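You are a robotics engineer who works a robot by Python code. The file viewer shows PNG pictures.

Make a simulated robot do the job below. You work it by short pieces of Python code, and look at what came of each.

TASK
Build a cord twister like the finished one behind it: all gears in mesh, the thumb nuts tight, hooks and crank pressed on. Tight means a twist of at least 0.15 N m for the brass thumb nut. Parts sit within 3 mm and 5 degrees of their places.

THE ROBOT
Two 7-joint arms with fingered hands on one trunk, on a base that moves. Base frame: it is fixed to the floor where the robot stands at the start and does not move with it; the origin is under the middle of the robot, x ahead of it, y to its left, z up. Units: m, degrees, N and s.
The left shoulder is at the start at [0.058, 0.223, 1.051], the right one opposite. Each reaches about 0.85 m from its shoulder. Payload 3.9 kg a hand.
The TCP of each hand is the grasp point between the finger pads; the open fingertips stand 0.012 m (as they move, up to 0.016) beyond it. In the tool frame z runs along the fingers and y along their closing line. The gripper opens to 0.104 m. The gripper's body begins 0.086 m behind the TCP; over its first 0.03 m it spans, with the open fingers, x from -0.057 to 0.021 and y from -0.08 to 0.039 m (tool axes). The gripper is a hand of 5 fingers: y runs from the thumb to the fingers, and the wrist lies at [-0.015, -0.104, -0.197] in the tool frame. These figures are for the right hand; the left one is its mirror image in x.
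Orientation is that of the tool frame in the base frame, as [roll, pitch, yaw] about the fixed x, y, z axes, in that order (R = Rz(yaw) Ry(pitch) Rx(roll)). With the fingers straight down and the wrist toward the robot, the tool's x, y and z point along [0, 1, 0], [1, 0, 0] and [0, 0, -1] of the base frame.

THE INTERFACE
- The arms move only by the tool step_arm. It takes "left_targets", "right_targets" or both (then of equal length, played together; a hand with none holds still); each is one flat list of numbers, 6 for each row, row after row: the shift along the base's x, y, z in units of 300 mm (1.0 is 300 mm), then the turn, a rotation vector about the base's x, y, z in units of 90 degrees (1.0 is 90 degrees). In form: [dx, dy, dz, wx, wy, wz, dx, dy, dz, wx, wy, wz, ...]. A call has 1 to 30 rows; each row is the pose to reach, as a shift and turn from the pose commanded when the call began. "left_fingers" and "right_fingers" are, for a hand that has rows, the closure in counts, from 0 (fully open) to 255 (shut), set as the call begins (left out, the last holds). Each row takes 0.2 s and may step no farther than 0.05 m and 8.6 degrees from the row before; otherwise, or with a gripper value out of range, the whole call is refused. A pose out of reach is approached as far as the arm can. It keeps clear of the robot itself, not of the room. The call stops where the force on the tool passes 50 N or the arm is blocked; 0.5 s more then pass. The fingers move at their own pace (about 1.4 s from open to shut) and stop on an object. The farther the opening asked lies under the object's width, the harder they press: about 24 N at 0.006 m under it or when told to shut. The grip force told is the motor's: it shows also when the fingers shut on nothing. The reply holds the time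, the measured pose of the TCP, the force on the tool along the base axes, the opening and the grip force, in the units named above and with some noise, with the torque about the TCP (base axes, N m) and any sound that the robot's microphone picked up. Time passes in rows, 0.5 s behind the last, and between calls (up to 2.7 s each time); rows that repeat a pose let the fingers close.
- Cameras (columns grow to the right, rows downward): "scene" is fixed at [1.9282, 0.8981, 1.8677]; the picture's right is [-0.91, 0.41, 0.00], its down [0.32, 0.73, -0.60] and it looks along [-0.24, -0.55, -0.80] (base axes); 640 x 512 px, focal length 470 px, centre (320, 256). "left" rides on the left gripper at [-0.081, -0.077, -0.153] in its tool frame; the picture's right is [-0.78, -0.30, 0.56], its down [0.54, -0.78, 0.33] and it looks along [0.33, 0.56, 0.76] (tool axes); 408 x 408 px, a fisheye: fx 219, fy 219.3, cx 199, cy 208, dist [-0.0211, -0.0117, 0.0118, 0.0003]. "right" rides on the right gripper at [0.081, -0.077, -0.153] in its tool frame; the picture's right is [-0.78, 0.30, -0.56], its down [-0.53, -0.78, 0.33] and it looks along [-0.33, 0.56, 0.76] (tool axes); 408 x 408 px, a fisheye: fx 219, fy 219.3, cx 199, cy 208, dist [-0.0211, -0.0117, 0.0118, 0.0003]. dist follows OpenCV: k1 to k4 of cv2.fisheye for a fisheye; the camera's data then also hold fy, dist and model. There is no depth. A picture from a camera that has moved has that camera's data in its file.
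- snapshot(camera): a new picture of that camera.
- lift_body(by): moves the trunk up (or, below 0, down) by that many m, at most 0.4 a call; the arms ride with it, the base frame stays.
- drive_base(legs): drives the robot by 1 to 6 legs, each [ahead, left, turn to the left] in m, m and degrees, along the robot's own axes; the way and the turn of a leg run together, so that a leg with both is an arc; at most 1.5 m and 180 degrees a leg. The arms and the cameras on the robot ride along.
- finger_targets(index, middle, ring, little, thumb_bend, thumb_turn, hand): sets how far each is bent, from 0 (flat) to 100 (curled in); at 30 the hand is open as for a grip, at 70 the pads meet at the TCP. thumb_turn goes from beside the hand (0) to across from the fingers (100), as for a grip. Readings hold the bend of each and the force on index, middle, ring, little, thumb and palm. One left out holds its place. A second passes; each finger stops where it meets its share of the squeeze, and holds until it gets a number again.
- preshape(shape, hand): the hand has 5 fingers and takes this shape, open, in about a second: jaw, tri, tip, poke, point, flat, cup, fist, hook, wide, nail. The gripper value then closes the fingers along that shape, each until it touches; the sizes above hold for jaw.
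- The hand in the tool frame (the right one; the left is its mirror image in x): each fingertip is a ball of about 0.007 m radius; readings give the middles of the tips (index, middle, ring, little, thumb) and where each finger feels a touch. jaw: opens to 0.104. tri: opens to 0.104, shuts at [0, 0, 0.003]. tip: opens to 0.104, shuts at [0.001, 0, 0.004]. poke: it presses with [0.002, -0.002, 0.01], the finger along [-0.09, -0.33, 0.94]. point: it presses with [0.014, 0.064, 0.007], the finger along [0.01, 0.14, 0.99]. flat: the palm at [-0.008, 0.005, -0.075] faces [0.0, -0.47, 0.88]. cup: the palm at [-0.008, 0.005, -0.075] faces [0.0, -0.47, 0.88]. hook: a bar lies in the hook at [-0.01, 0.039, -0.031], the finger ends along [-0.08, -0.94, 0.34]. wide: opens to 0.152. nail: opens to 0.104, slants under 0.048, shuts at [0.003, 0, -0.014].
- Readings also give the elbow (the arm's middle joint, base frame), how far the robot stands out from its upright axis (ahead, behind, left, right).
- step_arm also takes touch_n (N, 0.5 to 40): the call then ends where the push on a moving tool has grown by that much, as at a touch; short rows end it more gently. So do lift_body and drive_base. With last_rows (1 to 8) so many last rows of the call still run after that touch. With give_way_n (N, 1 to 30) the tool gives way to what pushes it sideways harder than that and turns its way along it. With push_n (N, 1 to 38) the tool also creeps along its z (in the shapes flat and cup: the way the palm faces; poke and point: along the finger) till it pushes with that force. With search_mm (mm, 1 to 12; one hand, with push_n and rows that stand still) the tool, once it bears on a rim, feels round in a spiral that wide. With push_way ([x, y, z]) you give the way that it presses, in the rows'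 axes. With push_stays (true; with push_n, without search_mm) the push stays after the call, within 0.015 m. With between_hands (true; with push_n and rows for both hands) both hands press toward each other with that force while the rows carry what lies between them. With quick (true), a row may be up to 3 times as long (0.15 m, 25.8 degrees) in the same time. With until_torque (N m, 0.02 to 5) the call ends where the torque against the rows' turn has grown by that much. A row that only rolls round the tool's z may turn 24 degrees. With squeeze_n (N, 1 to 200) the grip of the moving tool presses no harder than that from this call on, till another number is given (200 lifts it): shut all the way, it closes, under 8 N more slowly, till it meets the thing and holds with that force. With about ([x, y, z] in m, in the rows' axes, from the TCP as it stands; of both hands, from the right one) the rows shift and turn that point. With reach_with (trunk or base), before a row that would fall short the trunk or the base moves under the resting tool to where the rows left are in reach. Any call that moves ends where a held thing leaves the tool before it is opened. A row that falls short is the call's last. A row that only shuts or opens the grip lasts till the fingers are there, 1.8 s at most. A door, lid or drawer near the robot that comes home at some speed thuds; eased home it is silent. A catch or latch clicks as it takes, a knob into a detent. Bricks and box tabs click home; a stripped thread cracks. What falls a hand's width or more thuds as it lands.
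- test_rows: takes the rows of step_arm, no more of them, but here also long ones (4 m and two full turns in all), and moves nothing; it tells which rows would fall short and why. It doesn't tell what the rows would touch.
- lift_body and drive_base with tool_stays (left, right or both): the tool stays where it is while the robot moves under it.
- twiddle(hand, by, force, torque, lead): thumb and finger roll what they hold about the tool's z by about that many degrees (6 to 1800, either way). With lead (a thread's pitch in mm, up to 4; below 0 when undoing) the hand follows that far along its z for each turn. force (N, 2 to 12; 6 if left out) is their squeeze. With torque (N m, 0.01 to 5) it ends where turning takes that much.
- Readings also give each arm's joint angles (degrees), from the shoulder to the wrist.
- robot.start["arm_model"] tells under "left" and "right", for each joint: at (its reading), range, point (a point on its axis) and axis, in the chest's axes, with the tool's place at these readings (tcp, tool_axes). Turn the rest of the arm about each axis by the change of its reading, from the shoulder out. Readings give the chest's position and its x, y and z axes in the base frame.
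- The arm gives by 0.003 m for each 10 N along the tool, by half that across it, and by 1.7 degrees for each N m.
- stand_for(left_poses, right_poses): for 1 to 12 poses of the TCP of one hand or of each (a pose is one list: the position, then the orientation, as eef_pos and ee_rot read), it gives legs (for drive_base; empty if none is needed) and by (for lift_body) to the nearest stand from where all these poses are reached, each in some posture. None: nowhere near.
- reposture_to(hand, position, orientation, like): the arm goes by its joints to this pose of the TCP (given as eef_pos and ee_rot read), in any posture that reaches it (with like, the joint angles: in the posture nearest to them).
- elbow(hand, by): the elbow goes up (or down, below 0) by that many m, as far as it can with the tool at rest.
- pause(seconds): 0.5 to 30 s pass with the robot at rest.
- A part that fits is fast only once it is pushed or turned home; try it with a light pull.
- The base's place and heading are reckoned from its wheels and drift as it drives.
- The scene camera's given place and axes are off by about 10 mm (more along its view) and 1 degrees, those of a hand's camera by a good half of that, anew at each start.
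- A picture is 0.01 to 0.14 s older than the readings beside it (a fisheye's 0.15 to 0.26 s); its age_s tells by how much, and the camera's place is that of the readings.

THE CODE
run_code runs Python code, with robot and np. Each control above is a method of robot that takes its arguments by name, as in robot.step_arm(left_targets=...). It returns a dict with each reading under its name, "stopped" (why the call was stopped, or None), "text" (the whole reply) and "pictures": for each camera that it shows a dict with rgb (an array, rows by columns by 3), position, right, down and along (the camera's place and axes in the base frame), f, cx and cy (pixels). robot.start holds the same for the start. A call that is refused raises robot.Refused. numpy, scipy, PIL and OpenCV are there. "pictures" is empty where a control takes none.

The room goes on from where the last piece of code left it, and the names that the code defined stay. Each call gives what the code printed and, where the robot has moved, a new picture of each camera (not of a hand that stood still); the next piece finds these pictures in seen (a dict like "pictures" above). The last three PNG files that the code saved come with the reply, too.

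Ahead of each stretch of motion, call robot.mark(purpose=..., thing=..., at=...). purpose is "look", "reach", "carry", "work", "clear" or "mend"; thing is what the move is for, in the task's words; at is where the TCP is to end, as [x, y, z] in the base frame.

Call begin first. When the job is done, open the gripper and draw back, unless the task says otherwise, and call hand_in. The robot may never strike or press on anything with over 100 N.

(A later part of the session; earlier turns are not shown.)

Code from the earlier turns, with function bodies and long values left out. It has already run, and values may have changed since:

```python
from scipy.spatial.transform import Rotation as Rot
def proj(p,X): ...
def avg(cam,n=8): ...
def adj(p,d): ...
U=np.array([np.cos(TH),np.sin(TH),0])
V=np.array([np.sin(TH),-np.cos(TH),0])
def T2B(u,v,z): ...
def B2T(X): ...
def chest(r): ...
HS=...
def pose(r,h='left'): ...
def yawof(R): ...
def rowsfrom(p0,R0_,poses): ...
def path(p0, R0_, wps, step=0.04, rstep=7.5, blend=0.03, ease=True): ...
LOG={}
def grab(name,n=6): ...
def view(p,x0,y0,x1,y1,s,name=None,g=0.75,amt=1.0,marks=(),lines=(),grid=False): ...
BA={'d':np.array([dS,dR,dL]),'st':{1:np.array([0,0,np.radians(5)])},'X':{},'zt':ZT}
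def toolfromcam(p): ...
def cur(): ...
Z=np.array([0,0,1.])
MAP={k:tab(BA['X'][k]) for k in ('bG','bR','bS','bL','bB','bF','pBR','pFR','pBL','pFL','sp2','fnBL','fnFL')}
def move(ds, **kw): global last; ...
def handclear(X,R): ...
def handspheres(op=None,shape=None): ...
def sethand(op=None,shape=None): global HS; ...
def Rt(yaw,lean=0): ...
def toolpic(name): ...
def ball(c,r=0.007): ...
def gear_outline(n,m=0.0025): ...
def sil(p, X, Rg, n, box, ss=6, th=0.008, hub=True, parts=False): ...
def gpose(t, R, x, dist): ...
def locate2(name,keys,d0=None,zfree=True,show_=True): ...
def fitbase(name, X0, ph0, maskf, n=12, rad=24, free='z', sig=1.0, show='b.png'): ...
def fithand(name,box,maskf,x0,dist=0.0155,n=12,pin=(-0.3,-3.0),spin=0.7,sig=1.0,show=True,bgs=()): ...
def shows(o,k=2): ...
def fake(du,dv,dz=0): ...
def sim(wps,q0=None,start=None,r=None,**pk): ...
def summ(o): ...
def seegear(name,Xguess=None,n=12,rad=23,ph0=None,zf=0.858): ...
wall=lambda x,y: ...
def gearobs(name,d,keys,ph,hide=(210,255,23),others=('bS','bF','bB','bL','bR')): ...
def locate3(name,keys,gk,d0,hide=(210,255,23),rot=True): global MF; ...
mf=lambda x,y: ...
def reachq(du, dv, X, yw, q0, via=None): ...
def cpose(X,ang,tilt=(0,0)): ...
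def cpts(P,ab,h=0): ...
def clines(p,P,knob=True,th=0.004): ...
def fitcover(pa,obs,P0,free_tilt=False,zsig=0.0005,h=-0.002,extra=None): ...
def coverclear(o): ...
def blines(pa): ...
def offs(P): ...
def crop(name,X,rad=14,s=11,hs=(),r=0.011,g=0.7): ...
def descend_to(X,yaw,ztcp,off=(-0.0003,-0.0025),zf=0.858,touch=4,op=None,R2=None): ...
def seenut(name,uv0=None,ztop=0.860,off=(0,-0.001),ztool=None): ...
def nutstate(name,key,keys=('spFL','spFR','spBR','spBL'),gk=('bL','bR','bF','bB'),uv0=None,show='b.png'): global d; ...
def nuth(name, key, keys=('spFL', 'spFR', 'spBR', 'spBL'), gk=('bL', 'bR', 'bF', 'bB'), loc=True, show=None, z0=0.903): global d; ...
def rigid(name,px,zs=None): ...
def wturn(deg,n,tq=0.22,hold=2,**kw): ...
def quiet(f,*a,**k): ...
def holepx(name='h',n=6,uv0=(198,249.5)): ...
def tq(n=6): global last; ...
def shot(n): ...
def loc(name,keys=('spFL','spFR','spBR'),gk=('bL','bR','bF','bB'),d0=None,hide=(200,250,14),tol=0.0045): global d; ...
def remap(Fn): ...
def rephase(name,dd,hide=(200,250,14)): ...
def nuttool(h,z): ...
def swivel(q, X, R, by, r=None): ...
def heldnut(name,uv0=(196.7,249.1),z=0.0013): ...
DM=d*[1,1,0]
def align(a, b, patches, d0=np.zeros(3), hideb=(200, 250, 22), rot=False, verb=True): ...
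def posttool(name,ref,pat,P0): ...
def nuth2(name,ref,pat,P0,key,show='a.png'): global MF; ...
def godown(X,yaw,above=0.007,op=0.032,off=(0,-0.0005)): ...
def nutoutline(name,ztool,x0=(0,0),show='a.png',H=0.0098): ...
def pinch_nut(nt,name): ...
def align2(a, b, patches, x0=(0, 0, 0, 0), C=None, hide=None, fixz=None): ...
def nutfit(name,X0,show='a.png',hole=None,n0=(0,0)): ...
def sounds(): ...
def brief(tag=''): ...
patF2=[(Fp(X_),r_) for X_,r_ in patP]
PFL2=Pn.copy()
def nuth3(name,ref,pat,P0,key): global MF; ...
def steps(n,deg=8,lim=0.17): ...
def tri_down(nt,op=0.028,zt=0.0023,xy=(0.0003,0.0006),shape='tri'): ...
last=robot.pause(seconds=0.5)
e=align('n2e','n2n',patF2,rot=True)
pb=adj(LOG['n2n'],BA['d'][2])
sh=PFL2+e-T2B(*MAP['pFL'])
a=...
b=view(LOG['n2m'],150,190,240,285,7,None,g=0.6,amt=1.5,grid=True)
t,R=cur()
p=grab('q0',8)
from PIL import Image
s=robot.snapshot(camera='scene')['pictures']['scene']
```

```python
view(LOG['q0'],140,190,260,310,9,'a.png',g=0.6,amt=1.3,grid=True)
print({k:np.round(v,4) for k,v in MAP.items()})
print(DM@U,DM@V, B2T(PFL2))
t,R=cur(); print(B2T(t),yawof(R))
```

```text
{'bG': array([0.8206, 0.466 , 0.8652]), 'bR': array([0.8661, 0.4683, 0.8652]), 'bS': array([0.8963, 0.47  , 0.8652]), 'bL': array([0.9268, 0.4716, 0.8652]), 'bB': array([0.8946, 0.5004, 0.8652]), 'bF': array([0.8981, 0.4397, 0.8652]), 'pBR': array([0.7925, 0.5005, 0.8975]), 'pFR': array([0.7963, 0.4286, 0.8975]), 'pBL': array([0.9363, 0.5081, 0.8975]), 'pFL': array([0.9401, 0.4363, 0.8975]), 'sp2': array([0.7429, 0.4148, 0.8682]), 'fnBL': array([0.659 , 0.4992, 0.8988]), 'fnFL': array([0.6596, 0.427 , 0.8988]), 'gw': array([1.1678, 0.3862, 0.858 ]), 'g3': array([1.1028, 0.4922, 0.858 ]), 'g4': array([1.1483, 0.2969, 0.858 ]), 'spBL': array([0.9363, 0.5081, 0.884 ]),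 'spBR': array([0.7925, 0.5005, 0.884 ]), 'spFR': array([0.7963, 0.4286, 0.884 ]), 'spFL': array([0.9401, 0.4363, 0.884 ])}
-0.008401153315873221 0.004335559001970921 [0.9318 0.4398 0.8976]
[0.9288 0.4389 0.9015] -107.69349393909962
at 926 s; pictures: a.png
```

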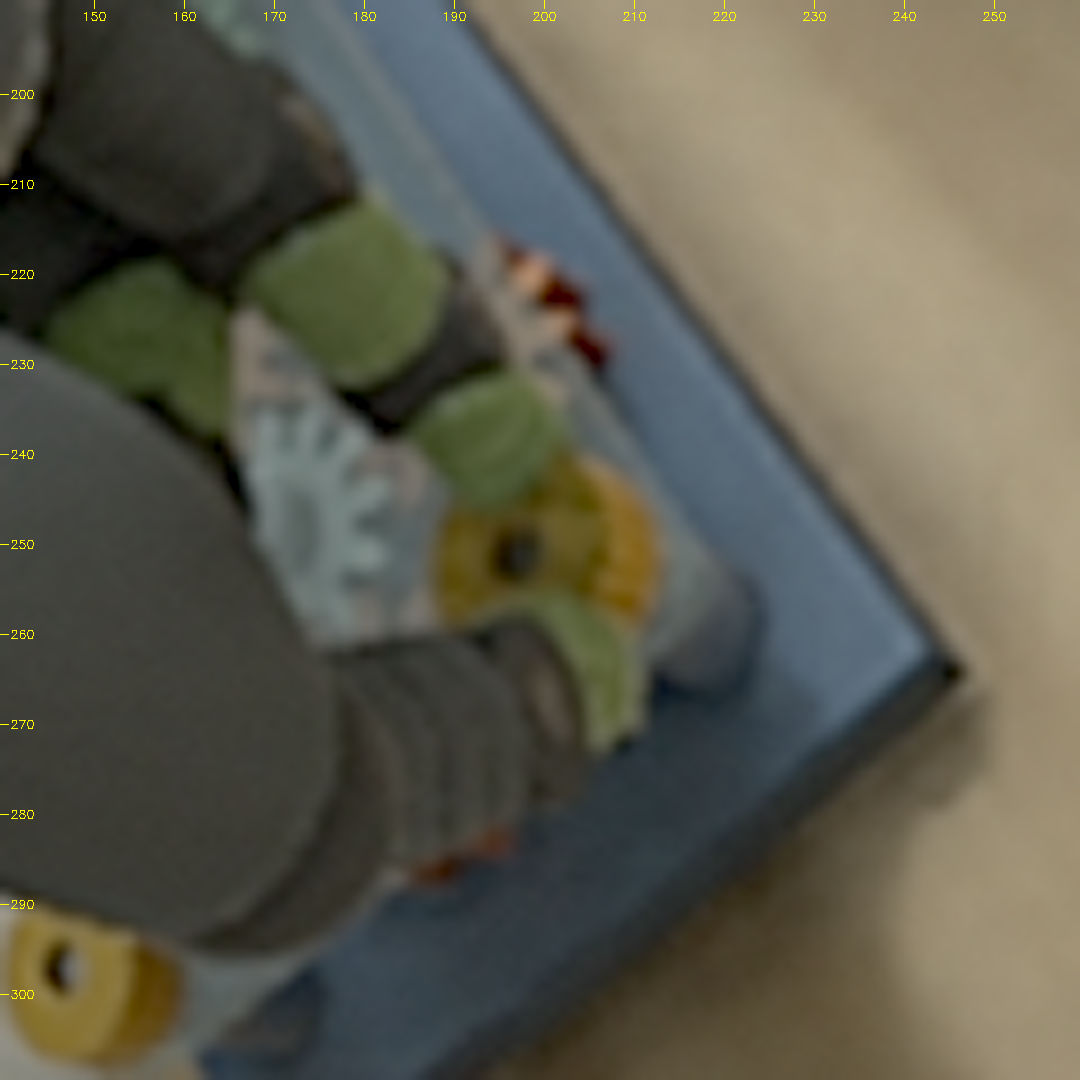

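```python
zt,nt=nuth3('q0','n2e',patF2,PFL2,'FL')
t,R=toolfromcam(LOG['q0']); NUT=t+R@nt; print(B2T(NUT))
h=holepx('q0h',6); print(h, np.round(nuttool(h,nt[2])*1e3,1))
sethand(0.028,'tip')
for yw in (-70,-75,-80):
    R2=Rt(yw); tg=NUT-R2@np.array([0,-0.0008,0]); tg[2]=0.9037
    o=sim([(t+Z*0.003,R),(tg,R2)]); print(yw,summ(o),np.round(handclear(tg,R2),3))
```

```text
q0 nut top z 0.8996 lateral 1.2 tool [ 1.1 -0.   3.5] score 0.207
[0.9283 0.4399 0.8979]
[198.4354 251.1794] [ 0.2 -1.8  3.5]
-70 sign 33 wall 23 self 296 err 0.000 lim 49 endq [ 63  59 -83  84  87 -36 -14] [0.033 0.055]
-75 sign 38 wall 23 self 297 err 0.000 lim 49 endq [ 62  59 -82  82  93 -38 -25] [0.038 0.055]
-80 sign 43 wall 23 self 297 err 0.000 lim 49 endq [ 62  58 -80  79  99 -40 -34] [0.043 0.055]
at 926 s; pictures: none, as the robot has not moved
```

```python
NUT=T2B(0.9320,0.4394,0.9012)
t,R=cur(); R2=Rt(-75); tg=NUT-R2@np.array([0,-0.0008,0]); tg[2]=0.9042
dl=tg-t; w=Rot.from_matrix(R2@R.T).as_rotvec()*180/np.pi; print(np.round(dl*1e3,1),w)
robot.mark(purpose='mend',thing='brass thumb nut',at=[float(x) for x in tg])
lat=dl*[1,1,0]
rows=[np.r_[lat*a+Z*dl[2]*b,w*c] for a,b,c in ((0.2,0.3,0),(0.6,0.8,0),(1,1,0.05),(1,1,0.25),(1,1,0.48),(1,1,0.71),(1,1,0.9),(1,1,1),(1,1,1))]
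quiet(move,rows,op=0.029,squeeze_n=5); sethand(0.029,'tip'); brief('open')
grab('q1',8); zt,nt=nuth3('q1','n2e',patF2,PFL2,'FL')
t,R=toolfromcam(LOG['q1']); print(B2T(t),B2T(t+R@nt)); h=holepx('q1h',6); print(h, np.round(nuttool(h,nt[2])*1e3,1))
view(LOG['q1'],140,190,260,310,9,'a.png',g=0.6,amt=1.3,grid=True)
```

```text
[2.6 0.2 2.7] [ 0.9854 -2.7869 32.6855]
open t 929.1 None tcp [0.9334 0.4414 0.9045] yaw -75.2 M [-0.02, 0.02, 0.0] Ftool [0.7 0.5 0.1]  ff [0.1, 0.0, 0.1] idx [-0.5 21.5  4.1] mid [  8.2  -3.7 -46.8] th [ -0.2 -22.6   3.3] 
q1 nut top z 0.9023 lateral -0.6 tool [-1.1  1.7  2.1] score 0.216
[0.9308 0.4404 0.9038] [0.9288 0.4398 0.9017]
[198.7942 247.9308] [-2.   0.   2.1]
at 929 s; pictures: scene, left, a.png
```

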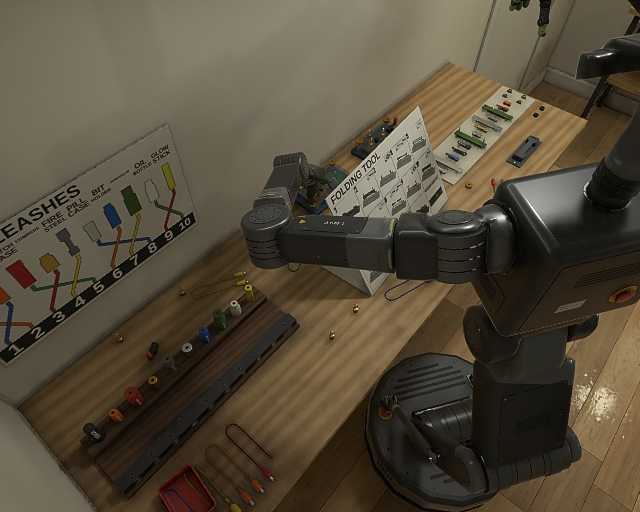

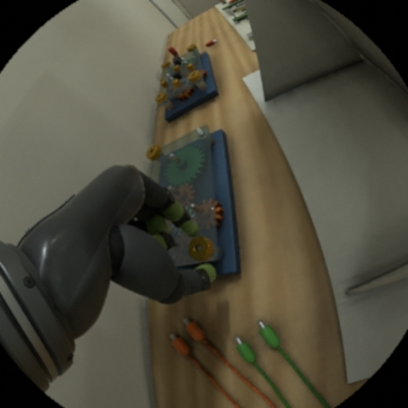

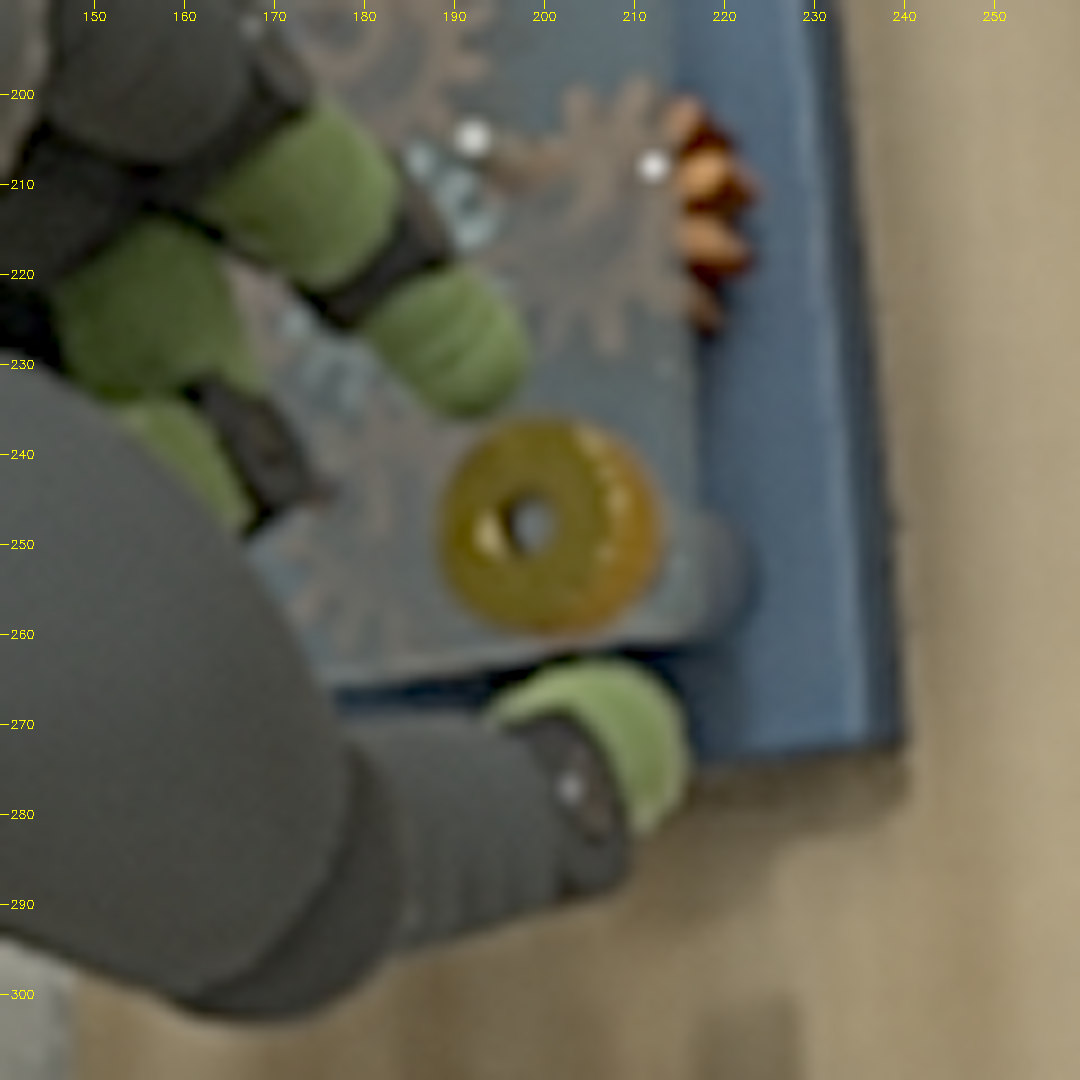

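```python
t,R=cur(); s_=R@np.array([-0.0012,0.0013,0]); s_[2]=0
robot.mark(purpose='work',thing='brass thumb nut',at=[float(x) for x in t+s_])
quiet(move,[s_*0.6,s_],op=0.025); brief('centre')
last=robot.twiddle(hand='left',by=540,force=6,lead=0.2)
print([l for l in last['text'].split('\n') if not l.startswith(('left_','right_','chest','trunk','robot','stands'))]); brief('tw')
grab('q2',8); zt,nt=nuth3('q2','n2e',patF2,PFL2,'FL')
t,R=toolfromcam(LOG['q2']); print(B2T(t),B2T(t+R@nt)); h=holepx('q2h',6); print(h, np.round(nuttool(h,nt[2])*1e3,1))
view(LOG['q2'],140,190,260,310,9,'a.png',g=0.6,amt=1.3,grid=True)
```

```text
centre t 929.9 None tcp [0.9315 0.4411 0.9048] yaw -75.2 M [0.02, 0.0, 0.03] Ftool [-0.6  0.  -0.6]  ff [0.0, 0.0, 0.1] idx [-0.4 19.3  4.2] mid [  8.5  -4.  -47.4] th [  0.4 -20.3   3.6] 
['t: 962.0', 'fingers rolled: 545.0', 'strokes: 15']
tw t 962.0 None tcp [0.9312 0.4404 0.9068] yaw -75.2 M [-0.01, -0.01, 0.02] Ftool [ 0.5 -0.  -0.1] [ 0.2  0.3 -0.1] ff [0.0, 0.0, 0.0] idx [-0.2 19.9  4.4] mid [  8.5  -4.1 -49.7] th [  0.  -21.1   1.7] 
   !! ['fingers rolled: 545.0', 'strokes: 15']
q2 nut top z 0.9014 lateral -0.5 tool [0.4 0.1 5.2] score 0.216
[0.9311 0.4396 0.9073] [0.9311 0.44   0.9021]
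[200.0058 250.0917] [-0.7 -0.8  5.2]
at 962 s; pictures: scene, a.png
```

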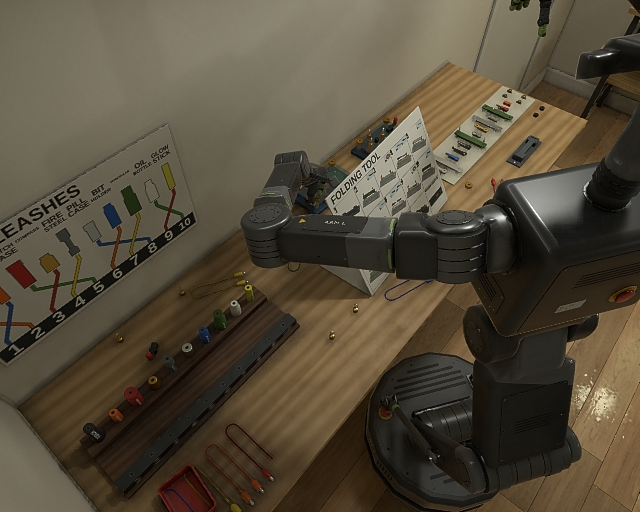

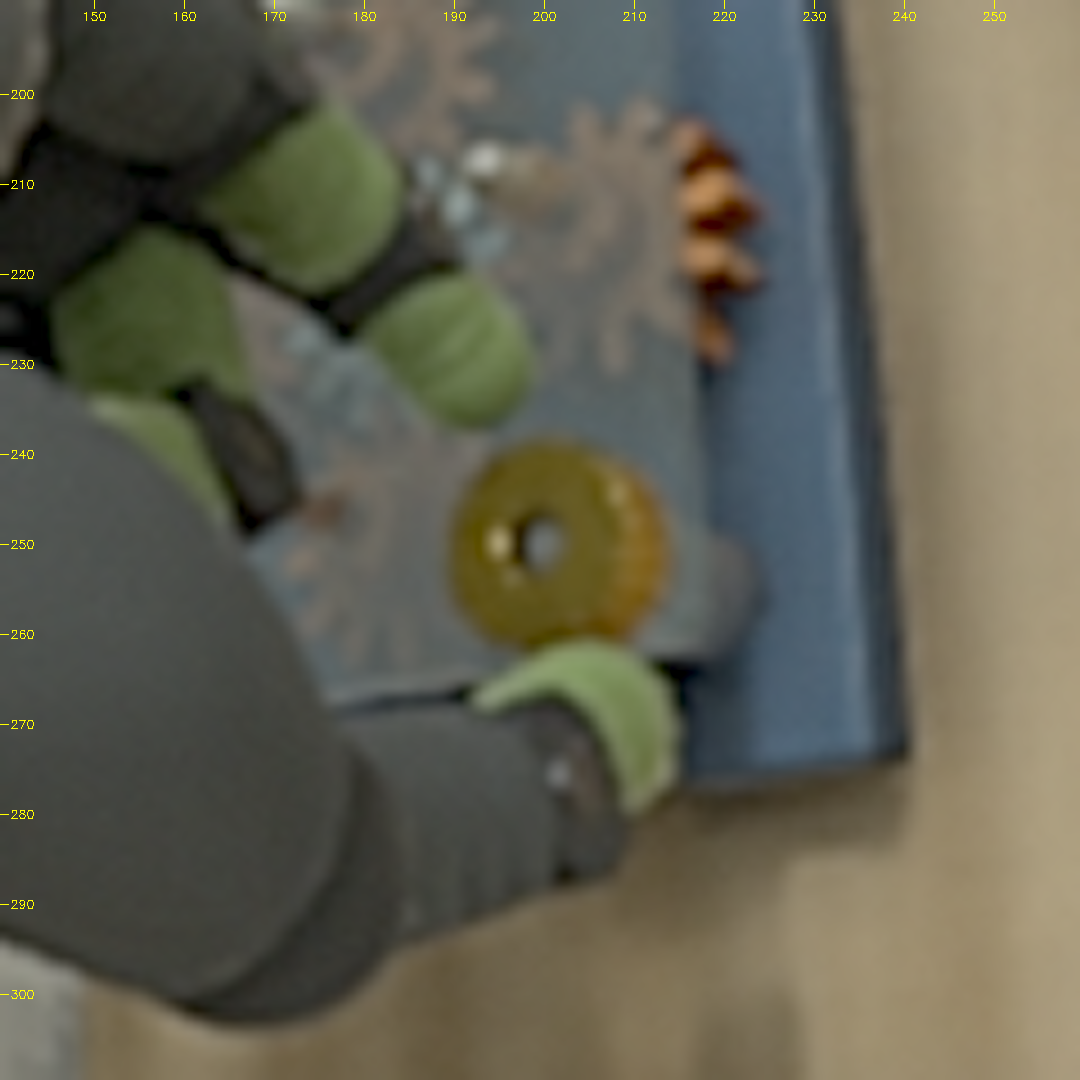

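```python
t,R=cur(); s_=R@np.array([0.0,0.0003,0]); s_[2]=-0.0028
quiet(move,[s_*0.6,s_,s_]); 
quiet(move,[np.zeros(3)]*2,left_fingers=255,squeeze_n=7); brief('shut'); print(last['left_opening'],last['left_grasp_force']); m0=tq(2)
quiet(move,[np.r_[0,0,0,0,0,-a] for a in (3,7,11,15,18)],until_torque=0.09); brief('turn'); print(last['left_opening'],last['left_grasp_force']); m1=tq(3)
```

```text
shut t 964.3 None tcp [0.9309 0.4411 0.9041] yaw -75.2 M [0.0, 0.01, -0.04] Ftool [-0.3 -0.3  0.1] [-0.2 -0.3 -0.1] ff [2.8, 0.0, 3.6] idx [-0.6 14.9  4. ] mid [  9.3  -4.  -52.6] th [  0.3 -16.3   3. ]  [[-0.0001, 0.0103, 0.004], -, -, -, [-0.0012, -0.0094, 0.0036]]
0.0151 3.1
Mz [0. 0.] mean 0.000 F [ 0.2 -0.7  0.1] ff [2.8 0.  3.6]
turn t 966.8 None tcp [0.9309 0.4407 0.9044] yaw -93.3 M [0.01, 0.0, 0.01] Ftool [ 0.4 -1.1  0.2]  ff [3.2, 0.1, 4.1] idx [-0.3 15.3  4.6] mid [  8.8  -3.5 -53.5] th [ -2.4 -16.7   2.9]  [[-0.0004, 0.0093, 0.0038], -, -, -, [-0.0005, -0.0104, 0.0027]]
0.016 4.4
Mz [0.04 0.02 0.02] mean 0.027 F [-0.  -1.1  0. ] ff [3.1 0.  4.1]
at 968 s; pictures: scene, left
```

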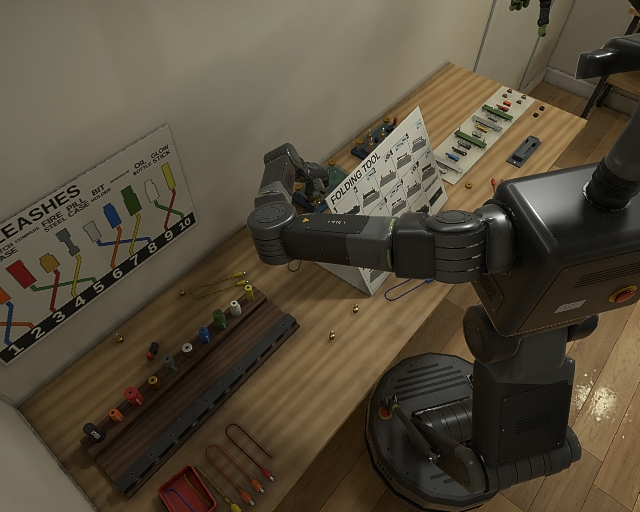

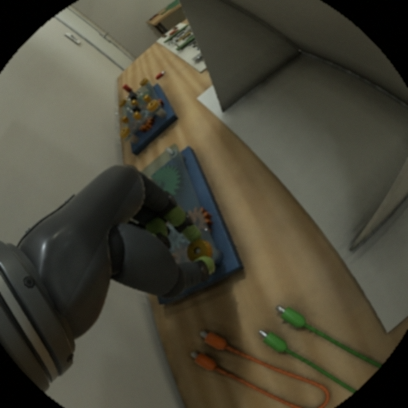

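```python
quiet(move,[np.r_[0,0,0,0,0,-a] for a in (3,7,10,12)],until_torque=0.09); brief('turn'); print(last['left_opening'],last['left_grasp_force']); m1=tq(4)
```

```text
turn t 969.5 None tcp [0.9292 0.4407 0.904 ] yaw -105.2 M [0.02, -0.01, 0.05] Ftool [-2.1 -0.7  0.2]  ff [4.8, 0.1, 7.4] idx [-0.4 15.4  4.4] mid [  8.   -2.8 -58. ] th [ -2.4 -16.7   2.9]  [[0.0002, 0.01, 0.0036], -, -, -, [-0.0008, -0.0102, 0.0023]]
0.0163 7.3
Mz [0.07 0.09 0.03 0.04] mean 0.058 F [-3.4 -1.2 -0. ] ff [5.4 0.  8.1]
at 972 s; pictures: scene, left
```

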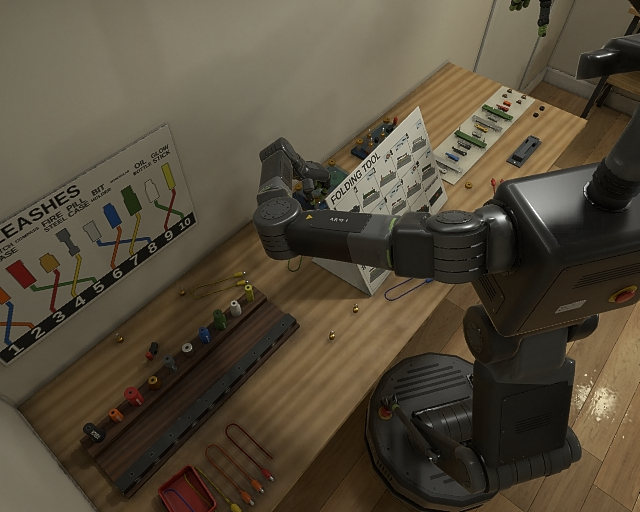

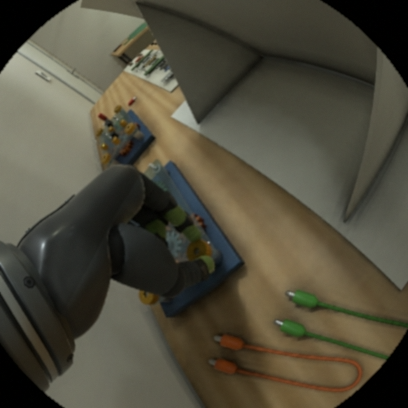

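```python
t,R=cur(); R2=Rt(-72); NUT=T2B(0.9305,0.4402,0.9013); tg=NUT.copy(); tg[2]=0.9232
dl=tg-t; w=Rot.from_matrix(R2@R.T).as_rotvec()*180/np.pi; print(np.round(dl*1e3,1),w)
robot.mark(purpose='reach',thing='brass thumb nut',at=[float(x) for x in NUT+Z*0.002])
lat=dl*[1,1,0]
rows=[np.r_[lat*a+Z*dl[2]*b,w*c] for a,b,c in ((0,0,0.03),(0,0.05,0.08),(0.2,0.2,0.15),(0.6,0.5,0.35),(0.9,0.8,0.58),(1,0.96,0.8),(1,1,0.95),(1,1,1))]
quiet(move,rows,op=0.029); brief('up')
last=robot.preshape(shape='tri',hand='left'); sethand(0.104,'tri'); brief('tri')
grab('q3',8); zt,nt=nuth3('q3','n2e',patF2,PFL2,'FL')
t,R=toolfromcam(LOG['q3']); print(B2T(t),B2T(t+R@nt)); 
X,gt=seenut('q3s',ztool=nt[2])
```

```text
[ 0.9 -2.1 19.7] [-0.0546 -0.0047 33.0978]
up t 973.6 None tcp [0.9302 0.4418 0.9251] yaw -72.2 M [0.0, 0.02, 0.04] Ftool [ 0.9  0.2 -0.5]  ff [0.0, 0.0, 0.0] idx [ 0.5 21.9  4. ] mid [  9.1  -3.1 -48.6] th [  0.5 -22.8   3. ] 
tri t 974.5 None tcp [0.9302 0.4418 0.9252] yaw -72.3 M [-0.01, -0.01, 0.0] Ftool [ 0.4  0.2 -0.2]  ff [0.0, 0.0, 0.0] idx [-8.  58.1  2.9] mid [ 8.3 53.9  3.9] th [ -0.6 -57.6   2.4] 
q3 nut top z 0.9025 lateral -0.5 tool [-2.1 -1.8 20.2] score 0.204
[0.9306 0.4424 0.9223] [0.9318 0.4397 0.9022]
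nut [210.9 250.7] [0.9294 0.4393 0.9022] tool [-3.3  0.3 20.2]
at 975 s; pictures: scene, left, a.png
```

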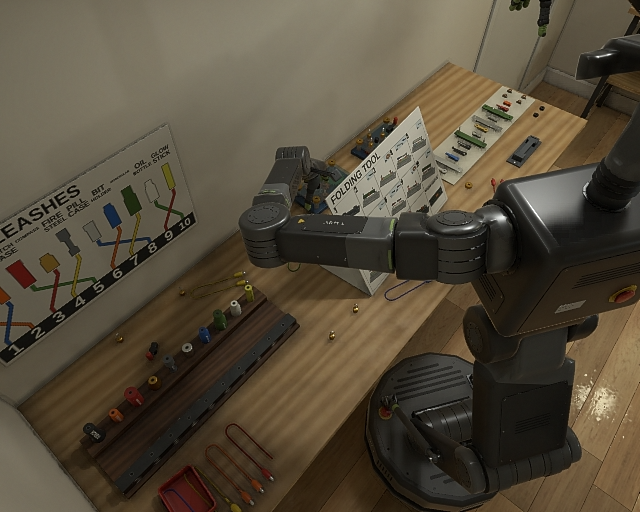

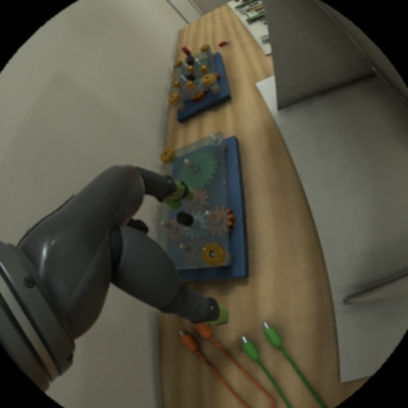

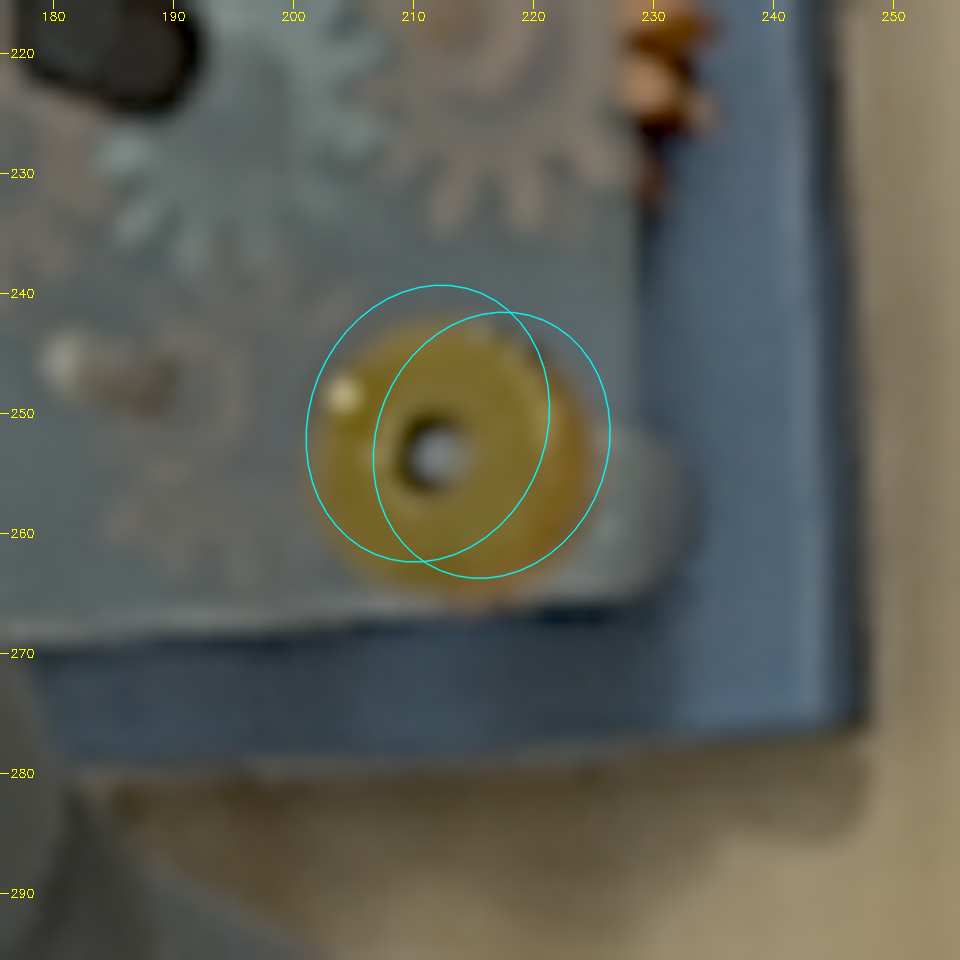

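```python
for i in range(4):
    r=robot.snapshot(camera='left'); t,R=toolfromcam(r['pictures']['left']); print(B2T(t), B2T(r['left_eef_pos']) if 'left_eef_pos' in r else None)
for z in (0.0202,0.021,0.022): print(np.round(nuttool([211.6,253.6],z)*1e3,1))
print(nt)
```

```text
[0.9306 0.4424 0.9223] None
[0.9306 0.4424 0.9223] None
[0.9306 0.4424 0.9223] None
[0.9306 0.4424 0.9223] None
[-3.  -2.5 20.2]
[-2.6 -2.2 21. ]
[-2.1 -1.8 22. ]
[-0.0021 -0.0018  0.0202]
at 975 s; pictures: none, as the robot has not moved
```

```python
tri_down(np.array([-0.0023,-0.0020,0.0205]),op=0.028,zt=0.002,xy=(0.001,0.0004))
grab('q4',8); zt,nt=nuth3('q4','n2e',patF2,PFL2,'FL')
t,R=toolfromcam(LOG['q4']); print(B2T(t),B2T(t+R@nt)); h=holepx('q4h',6); print(h, np.round(nuttool(h,nt[2])*1e3,1))
view(LOG['q4'],140,190,260,310,9,'a.png',g=0.6,amt=1.3,grid=True)
```

```text
down t 978.5 None tcp [0.9312 0.4382 0.9052] yaw -72.3 M [-0.01, -0.07, -0.01] Ftool [ 0.5  0.6 -0.3]  ff [0.1, 0.1, 0.0] idx [-9.  20.4  3.9] mid [ 8.5 21.4  3.2] th [  0.  -21.1   3.2] 
q4 nut top z 0.9020 lateral -0.4 tool [2.  1.9 2.9] score 0.206
[0.9319 0.4368 0.9043] [0.9307 0.4393 0.9014]
[196.2943 248.6791] [1.  1.  2.9]
at 978 s; pictures: scene, left, a.png
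```

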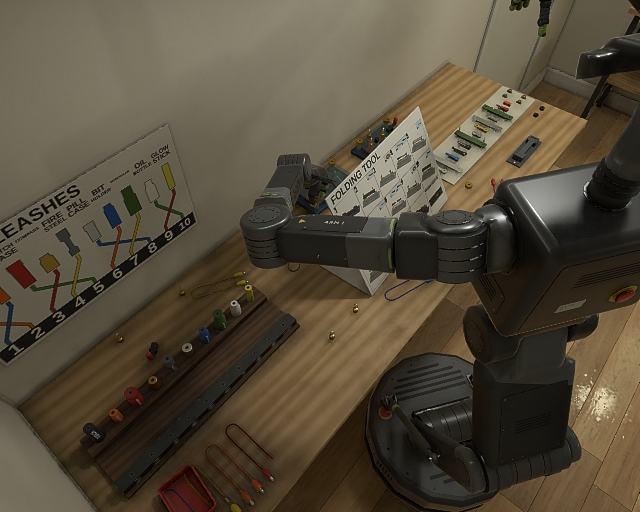

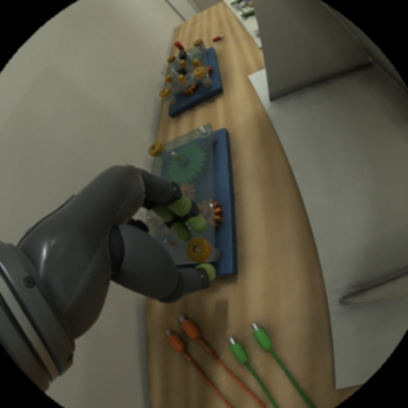

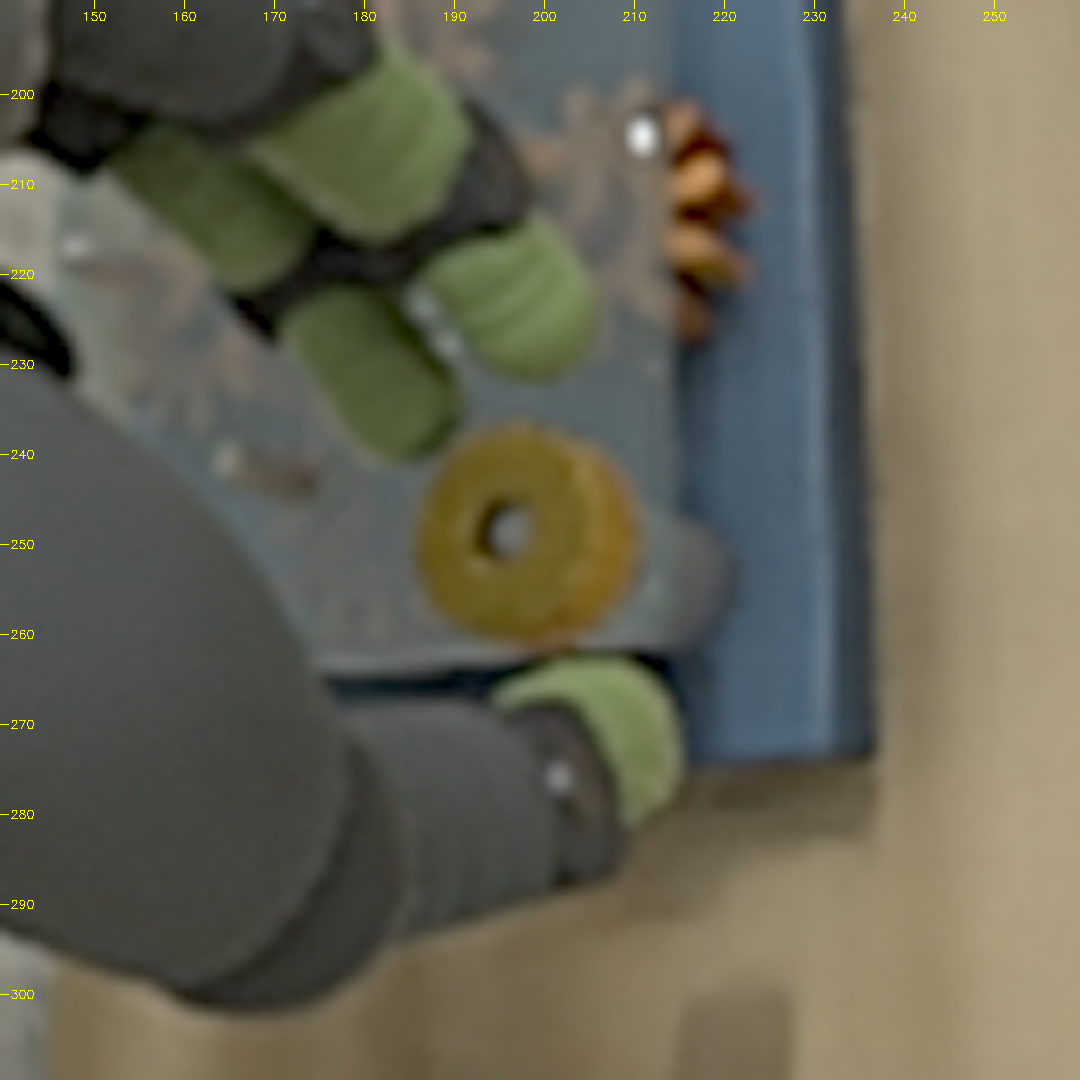

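```python
t,R=cur(); s_=R@np.array([0.0006,0.0007,0.0012])
robot.mark(purpose='work',thing='brass thumb nut',at=[float(x) for x in t+s_])
quiet(move,[s_*0.7,s_]); brief('at')
quiet(move,[np.zeros(3)]*2,left_fingers=255,squeeze_n=15); brief('shut'); print(last['left_opening'],last['left_grasp_force']); m0=tq(2)
```

```text
at t 979.0 None tcp [0.9305 0.4394 0.9047] yaw -72.3 M [0.0, 0.03, -0.03] Ftool [-0.   0.2 -0.1]  ff [0.0, 0.0, 0.0] idx [-9.  20.4  3.9] mid [ 8.5 21.4  3.2] th [  0.  -21.1   3.2] 
shut t 980.3 None tcp [0.9317 0.439  0.9044] yaw -72.3 M [-0.01, -0.01, -0.04] Ftool [-1.  -0.9  0. ] [-0.3 -0.1 -0.2] ff [3.5, 5.2, 10.4] idx [-8.6 12.3  4.1] mid [ 8.4 14.1  3.6] th [ -0.2 -14.1   3.3]  [[-0.0054, 0.0093, 0.0036], [0.0072, 0.0101, 0.0038], -, -, [0.0, -0.0085, 0.0035]]
0.0131 10.6
Mz [-0.02 -0.01] mean -0.015 F [-1.5 -2.   0.4] ff [ 6.2  7.6 13.4]
at 981 s; pictures: scene, left
```

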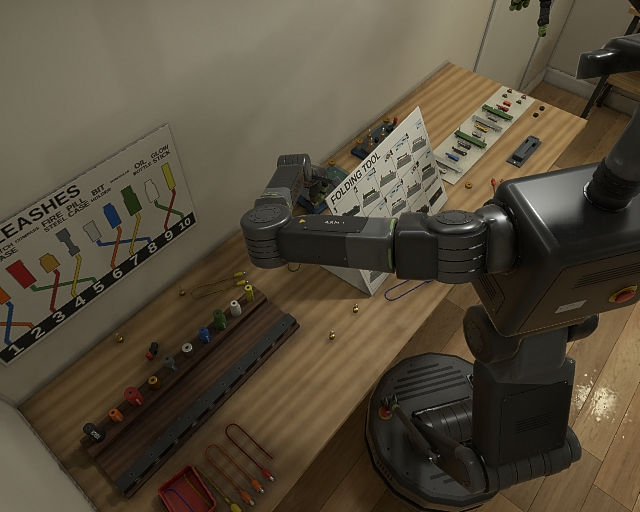

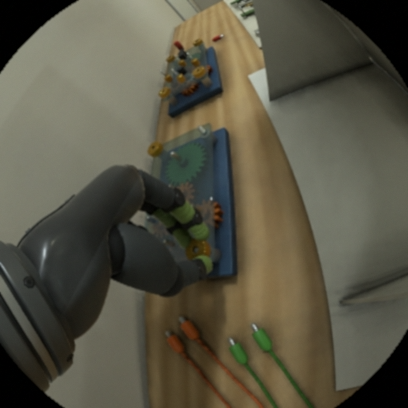

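```python
quiet(move,[np.r_[0,0,0,0,0,-a] for a in (3,6,9,12,15,18)],until_torque=0.19); brief('turn'); print(last['left_opening'],last['left_grasp_force']); m1=tq(3)
```

```text
turn t 983.0 None tcp [0.9319 0.4405 0.904 ] yaw -89.9 M [-0.09, 0.01, 0.13] Ftool [ 2.2 -1.6  0.5]  ff [8.0, 13.3, 14.6] idx [-7.5 13.1  4.1] mid [ 9.4 12.3  2.6] th [ -2.5 -13.9   3. ]  [[-0.005, 0.0098, 0.0041], [0.0047, 0.0088, 0.007], -, -, [-0.0029, -0.0086, 0.0026]]
0.0127 15.0
Mz [0.07 0.12 0.06] mean 0.083 F [ 2.5 -0.9 -0. ] ff [ 7.6 13.2 14.2]
at 985 s; pictures: scene, left
```

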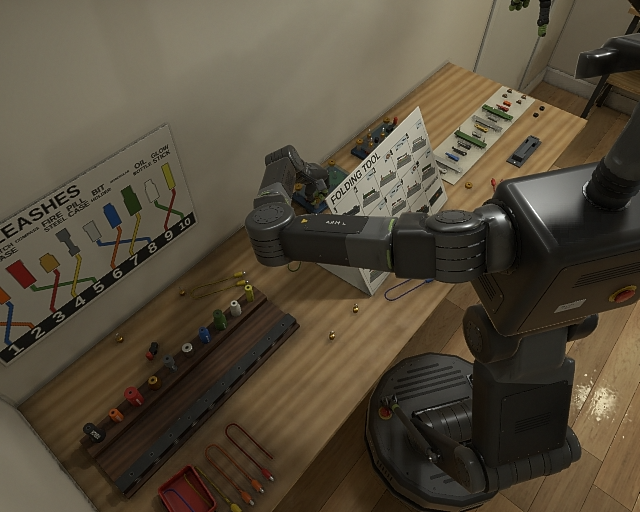

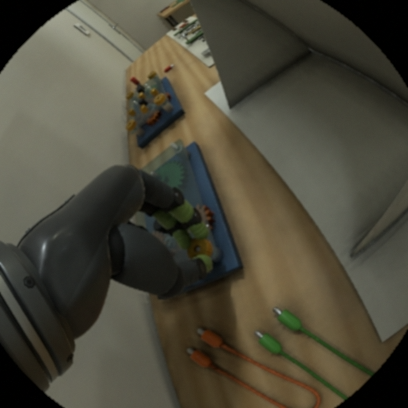

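```python
quiet(move,[np.r_[0,0,0,0,0,-a] for a in (1,3,6,9,12)],left_fingers=255,squeeze_n=200,until_torque=0.14); brief('turn'); print(last['left_opening'],last['left_grasp_force']); m1=tq(3)
```

```text
turn t 986.0 None tcp [0.9314 0.4421 0.9043] yaw -102.0 M [-0.13, 0.02, 0.16] Ftool [ 3.8 -2.5  0.4]  ff [9.8, 17.2, 21.6] idx [-9.7 12.4  3.8] mid [ 7.6 13.9  4.3] th [  0.2 -12.9   3.3]  [[-0.0068, 0.0093, 0.0039], [0.0041, 0.0104, 0.0077], -, -, [-0.0003, -0.009, 0.0031]]
0.0109 23.8
Mz [0.14 0.13 0.16] mean 0.143 F [ 3.3 -2.5  0.1] ff [ 9.8 16.6 22.3]
at 988 s; pictures: scene, left
```

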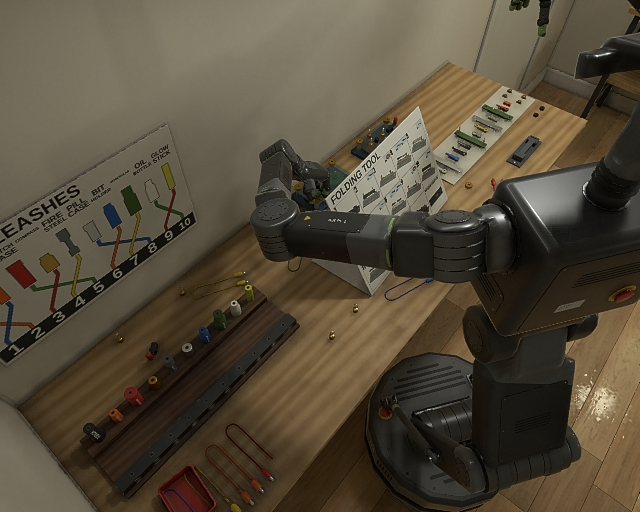

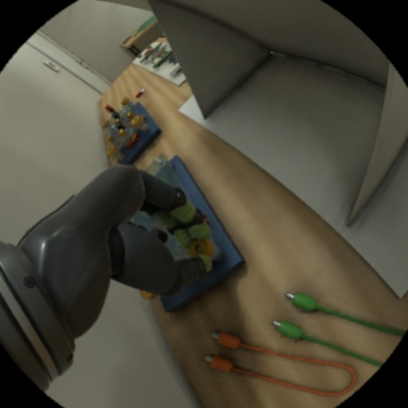

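```python
t,R=cur(); print(np.round(handclear(t,Rt(-116)),3), summ(sim([(t,Rt(-116))])))
quiet(move,[np.r_[0,0,0,0,0,-a] for a in (3,6,9,12,14)],until_torque=0.1); brief('turn'); print(last['left_opening'],last['left_grasp_force']); m1=tq(4)
```

```text
[0.096 0.006] sign 56 wall 6 self 289 err 0.000 lim 47 endq [ 62  48 -73  59 114 -68 -83]
turn t 989.0 None tcp [0.9305 0.4426 0.9044] yaw -116.0 M [-0.1, 0.02, 0.2] Ftool [ 6.  -1.4 -0.9]  ff [11.6, 19.7, 23.3] idx [-9.7 12.4  3.8] mid [ 7.8 10.9  3.2] th [ -2.9 -13.8   3.1]  [[-0.0065, 0.0091, 0.0036], [0.0038, 0.0087, 0.0088], -, -, [-0.0021, -0.0081, 0.0026]]
0.0104 24.4
Mz [0.18 0.21 0.22 0.22] mean 0.207 F [ 6.3 -1.8  0. ] ff [10.9 19.3 23.5]
at 991 s; pictures: scene, left
```

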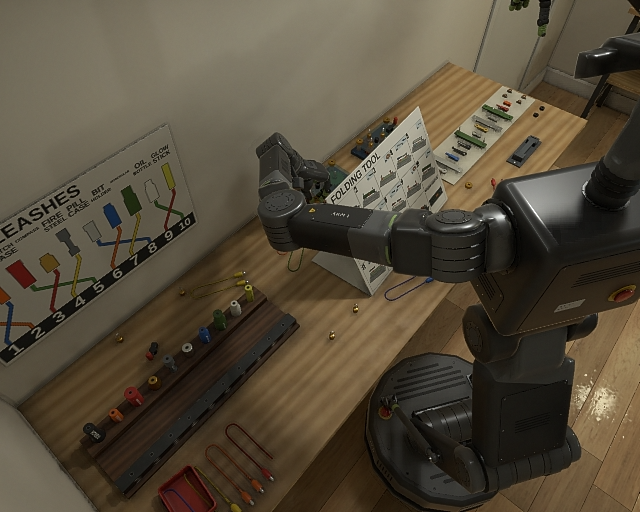

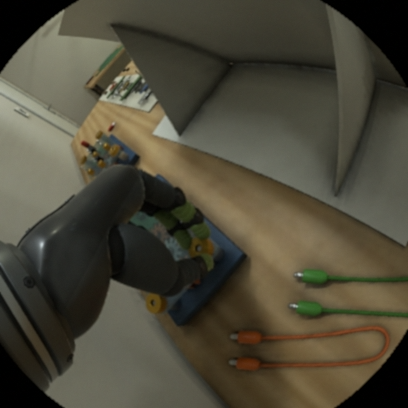

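```python
print(np.array(last['left_fingertips'])*1e3, last['left_finger forces'], last['left_bend'])
p,R=pose(last); print(R.T@np.array(last['left_moment']))
```

```text
[[ -9.7  12.4   3.8]
 [  8.2  12.3   4.3]
 [ 24.4  -4.  -66. ]
 [ 36.8  -5.3 -70.5]
 [ -2.5 -13.    4. ]] [10.8, 19.5, 0.1, 0.0, 24.0, 0.1] [66.0, 67.0, 100.0, 100.0, 65.0, 100.0]
[-0.0592  0.0973 -0.2201]
at 991 s; pictures: none, as the robot has not moved
```

```python
cp,cR=chest(last); print('chest',B2T(cp),'L shoulder',B2T(cp+cR@np.array([0.0378,0.223,0])),'R tcp',B2T(last['right_eef_pos']),'R elbow',B2T(last['right_elbow']))
sethand(0.03,'tri')
t,R=cur()
def trial(wps,r=None,q0=None,start=None,show=False):
    o=sim([(T2B(*w[:3]),Rt(w[3])) for w in wps],r=r,q0=q0,start=start)
    print(len(o),summ(o))
    if show:
        for x in o: print('   ',np.round(x[5],3),round(x[6]),np.round(x[0]).astype(int),np.round(x[1],2),np.round(np.array(x[2])*1e3),round(x[4]*1e3),round(x[3],3))
    return o
for yw in (-60,-80,-100):
    print('end yaw',yw)
    trial([(0.93,0.44,0.96,-105),(0.90,0.43,1.17,-90),(0.70,0.25,1.18,yw),(0.57,0.15,1.05,yw),(0.559,0.151,0.93,yw)])
    trial([(0.93,0.44,0.96,-105),(0.85,0.44,1.02,-95),(0.57,0.42,1.02,-85),(0.54,0.25,1.0,yw),(0.559,0.151,0.93,yw)])
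```

```text
chest [ 0.9887 -0.1858  1.2788] L shoulder [ 1.1481 -0.0253  1.2784] R tcp [0.5349 0.1563 1.3518] R elbow [ 0.4944 -0.1741  1.3773]
end yaw -60
23 sign 51 wall 13 self 197 err 0.000 lim 20 endq [  76   -3 -100   73   45  -58   67]
20 sign 14 wall 13 self 198 err 0.012 lim 5 endq [  81   -4 -107   73   49  -54   72]
end yaw -80
23 sign 45 wall 13 self 201 err 0.000 lim 24 endq [ 75   1 -97  71  55 -47  39]
20 sign 18 wall 13 self 197 err 0.013 lim 5 endq [  79    0 -103   71   58  -44   42]
end yaw -100
23 sign 40 wall 13 self 199 err 0.000 lim 24 endq [ 73   1 -93  65  75 -43   2]
20 sign 18 wall 13 self 72 err 2.400 lim 0 endq [ 170  -23  -65    2  112 -115 -172]
at 991 s; pictures: none, as the robot has not moved
```

```python
WP=[(0.93,0.438,0.95,-108),(0.905,0.43,1.15,-90),(0.74,0.28,1.185,-75),(0.59,0.165,1.05,-75),(0.559,0.151,0.93,-75)]
o=trial(WP,show=True)
o2=trial(WP+[(0.559,0.151,0.862,-75)])
p0,R0_=cur(); ps=path(p0,R0_,[(T2B(*w[:3]),Rt(w[3])) for w in WP]); print(robot.test_rows(left_targets=rowsfrom(p0,R0_,ps))['text'])
pr,Rr=pose(last,'right'); Hr=handspheres(0.104,'tri'); Pr=pr+Hr[:,:3]@Rr.T
dm=[]
for X,R in ps:
    H=HS.copy(); H[:,0]*=-1; P=X+H[:,:3]@R.T; dm.append((np.linalg.norm(P[:,None]-Pr[None],axis=2)-H[:,3][:,None]-Hr[:,3][None]).min())
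print(np.round(dm,2))
```

```text
22 sign 46 wall 13 self 199 err 0.000 lim 23 endq [ 75   0 -97  72  51 -50  46]
    [0.931 0.44  0.926] -112 [ 64  51 -75  64 114 -65 -76] [1.23 0.28 1.19] [67. 13.] 298 0.0
    [0.928 0.437 0.965] -107 [ 68  55 -75  71 113 -64 -65] [1.25 0.28 1.21] [64. 23.] 307 0.0
    [0.923 0.436 1.004] -103 [ 72  57 -75  76 111 -64 -57] [1.25 0.28 1.22] [69. 31.] 313 0.0
    [0.918 0.434 1.043] -100 [ 76  58 -75  80 109 -65 -49] [1.26 0.28 1.24] [90. 39.] 316 0.0
    [0.913 0.433 1.083] -96 [ 80  59 -74  82 108 -67 -42] [1.26 0.28 1.25] [103.  46.] 318 0.0
    [0.908 0.431 1.122] -93 [ 84  59 -74  84 106 -69 -35] [1.26 0.28 1.26] [108.  54.] 318 0.0
    [0.894 0.42  1.148] -89 [ 87  58 -74  86 104 -70 -26] [1.25 0.29 1.28] [103.  72.] 315 0.0
    [0.868 0.396 1.158] -87 [ 89  56 -75  91 100 -69 -17] [1.24 0.29 1.28] [ 83. 100.] 300 0.0
    [0.839 0.37  1.164] -84 [ 91  53 -76  95  96 -68  -6] [1.23 0.29 1.29] [ 63. 126.] 284 0.0
    [0.81  0.344 1.17 ] -81 [ 92  49 -77  98  91 -67   4] [1.21 0.3  1.29] [ 51. 152.] 275 0.0
    [0.781 0.317 1.176] -79 [ 94  45 -79 100  87 -68  14] [1.18 0.3  1.3 ] [ 50. 178.] 267 0.0
    [0.753 0.292 1.18 ] -76 [ 96  40 -80 101  83 -68  23] [1.15 0.3  1.31] [ 55. 190.] 254 0.0
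    [0.725 0.269 1.171] -75 [ 96  35 -81 101  79 -68  29] [1.12 0.3  1.31] [ 54. 191.] 246 0.0
    [0.7   0.249 1.149] -75 [ 94  30 -83 100  75 -67  33] [1.1 0.3 1.3] [ 56. 194.] 241 0.0
    [0.674 0.23  1.126] -75 [ 92  25 -85  98  71 -65  37] [1.07 0.29 1.29] [ 61. 199.] 238 0.0
    [0.649 0.21  1.103] -75 [ 90  20 -87  96  68 -64  40] [1.04 0.29 1.28] [ 65. 206.] 235 0.0
    [0.623 0.19  1.08 ] -75 [ 88  15 -88  92  64 -63  43] [1.02 0.27 1.27] [ 76. 217.] 229 0.0
    [0.599 0.172 1.055] -75 [ 86  10 -90  88  61 -61  45] [0.99 0.26 1.26] [ 84. 231.] 225 0.0
    [0.583 0.162 1.023] -75 [ 83   7 -92  84  58 -59  46] [0.97 0.25 1.24] [ 71. 242.] 220 0.0
    [0.573 0.157 0.985] -75 [ 80   4 -94  80  55 -56  47] [0.96 0.24 1.22] [ 57. 252.] 213 0.0
    [0.563 0.153 0.947] -75 [ 76   2 -96  75  52 -52  47] [0.95 0.23 1.2 ] [ 47. 265.] 204 0.0
    [0.559 0.151 0.93 ] -75 [ 75   0 -97  72  51 -50  46] [0.95 0.22 1.19] [ 46. 272.] 199 0.0
24 sign 42 wall 13 self 183 err 0.000 lim 21 endq [  68   -2 -100   64   46  -44   46]
every row is in reach
left fingertips at the last pose, as now bent (base frame): [[1.024, 0.149, 0.926], [1.035, 0.133, 0.926], [1.057, 0.129, 0.996], [1.065, 0.12, 1.0], [1.05, 0.157, 0.927]]
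[0.55 0.52 0.5  0.48 0.45 0.42 0.38 0.35 0.3  0.27 0.23 0.2  0.18 0.16 0.14 0.13 0.13 0.11 0.12 0.14 0.17 0.18]
at 991 s; pictures: scene
```

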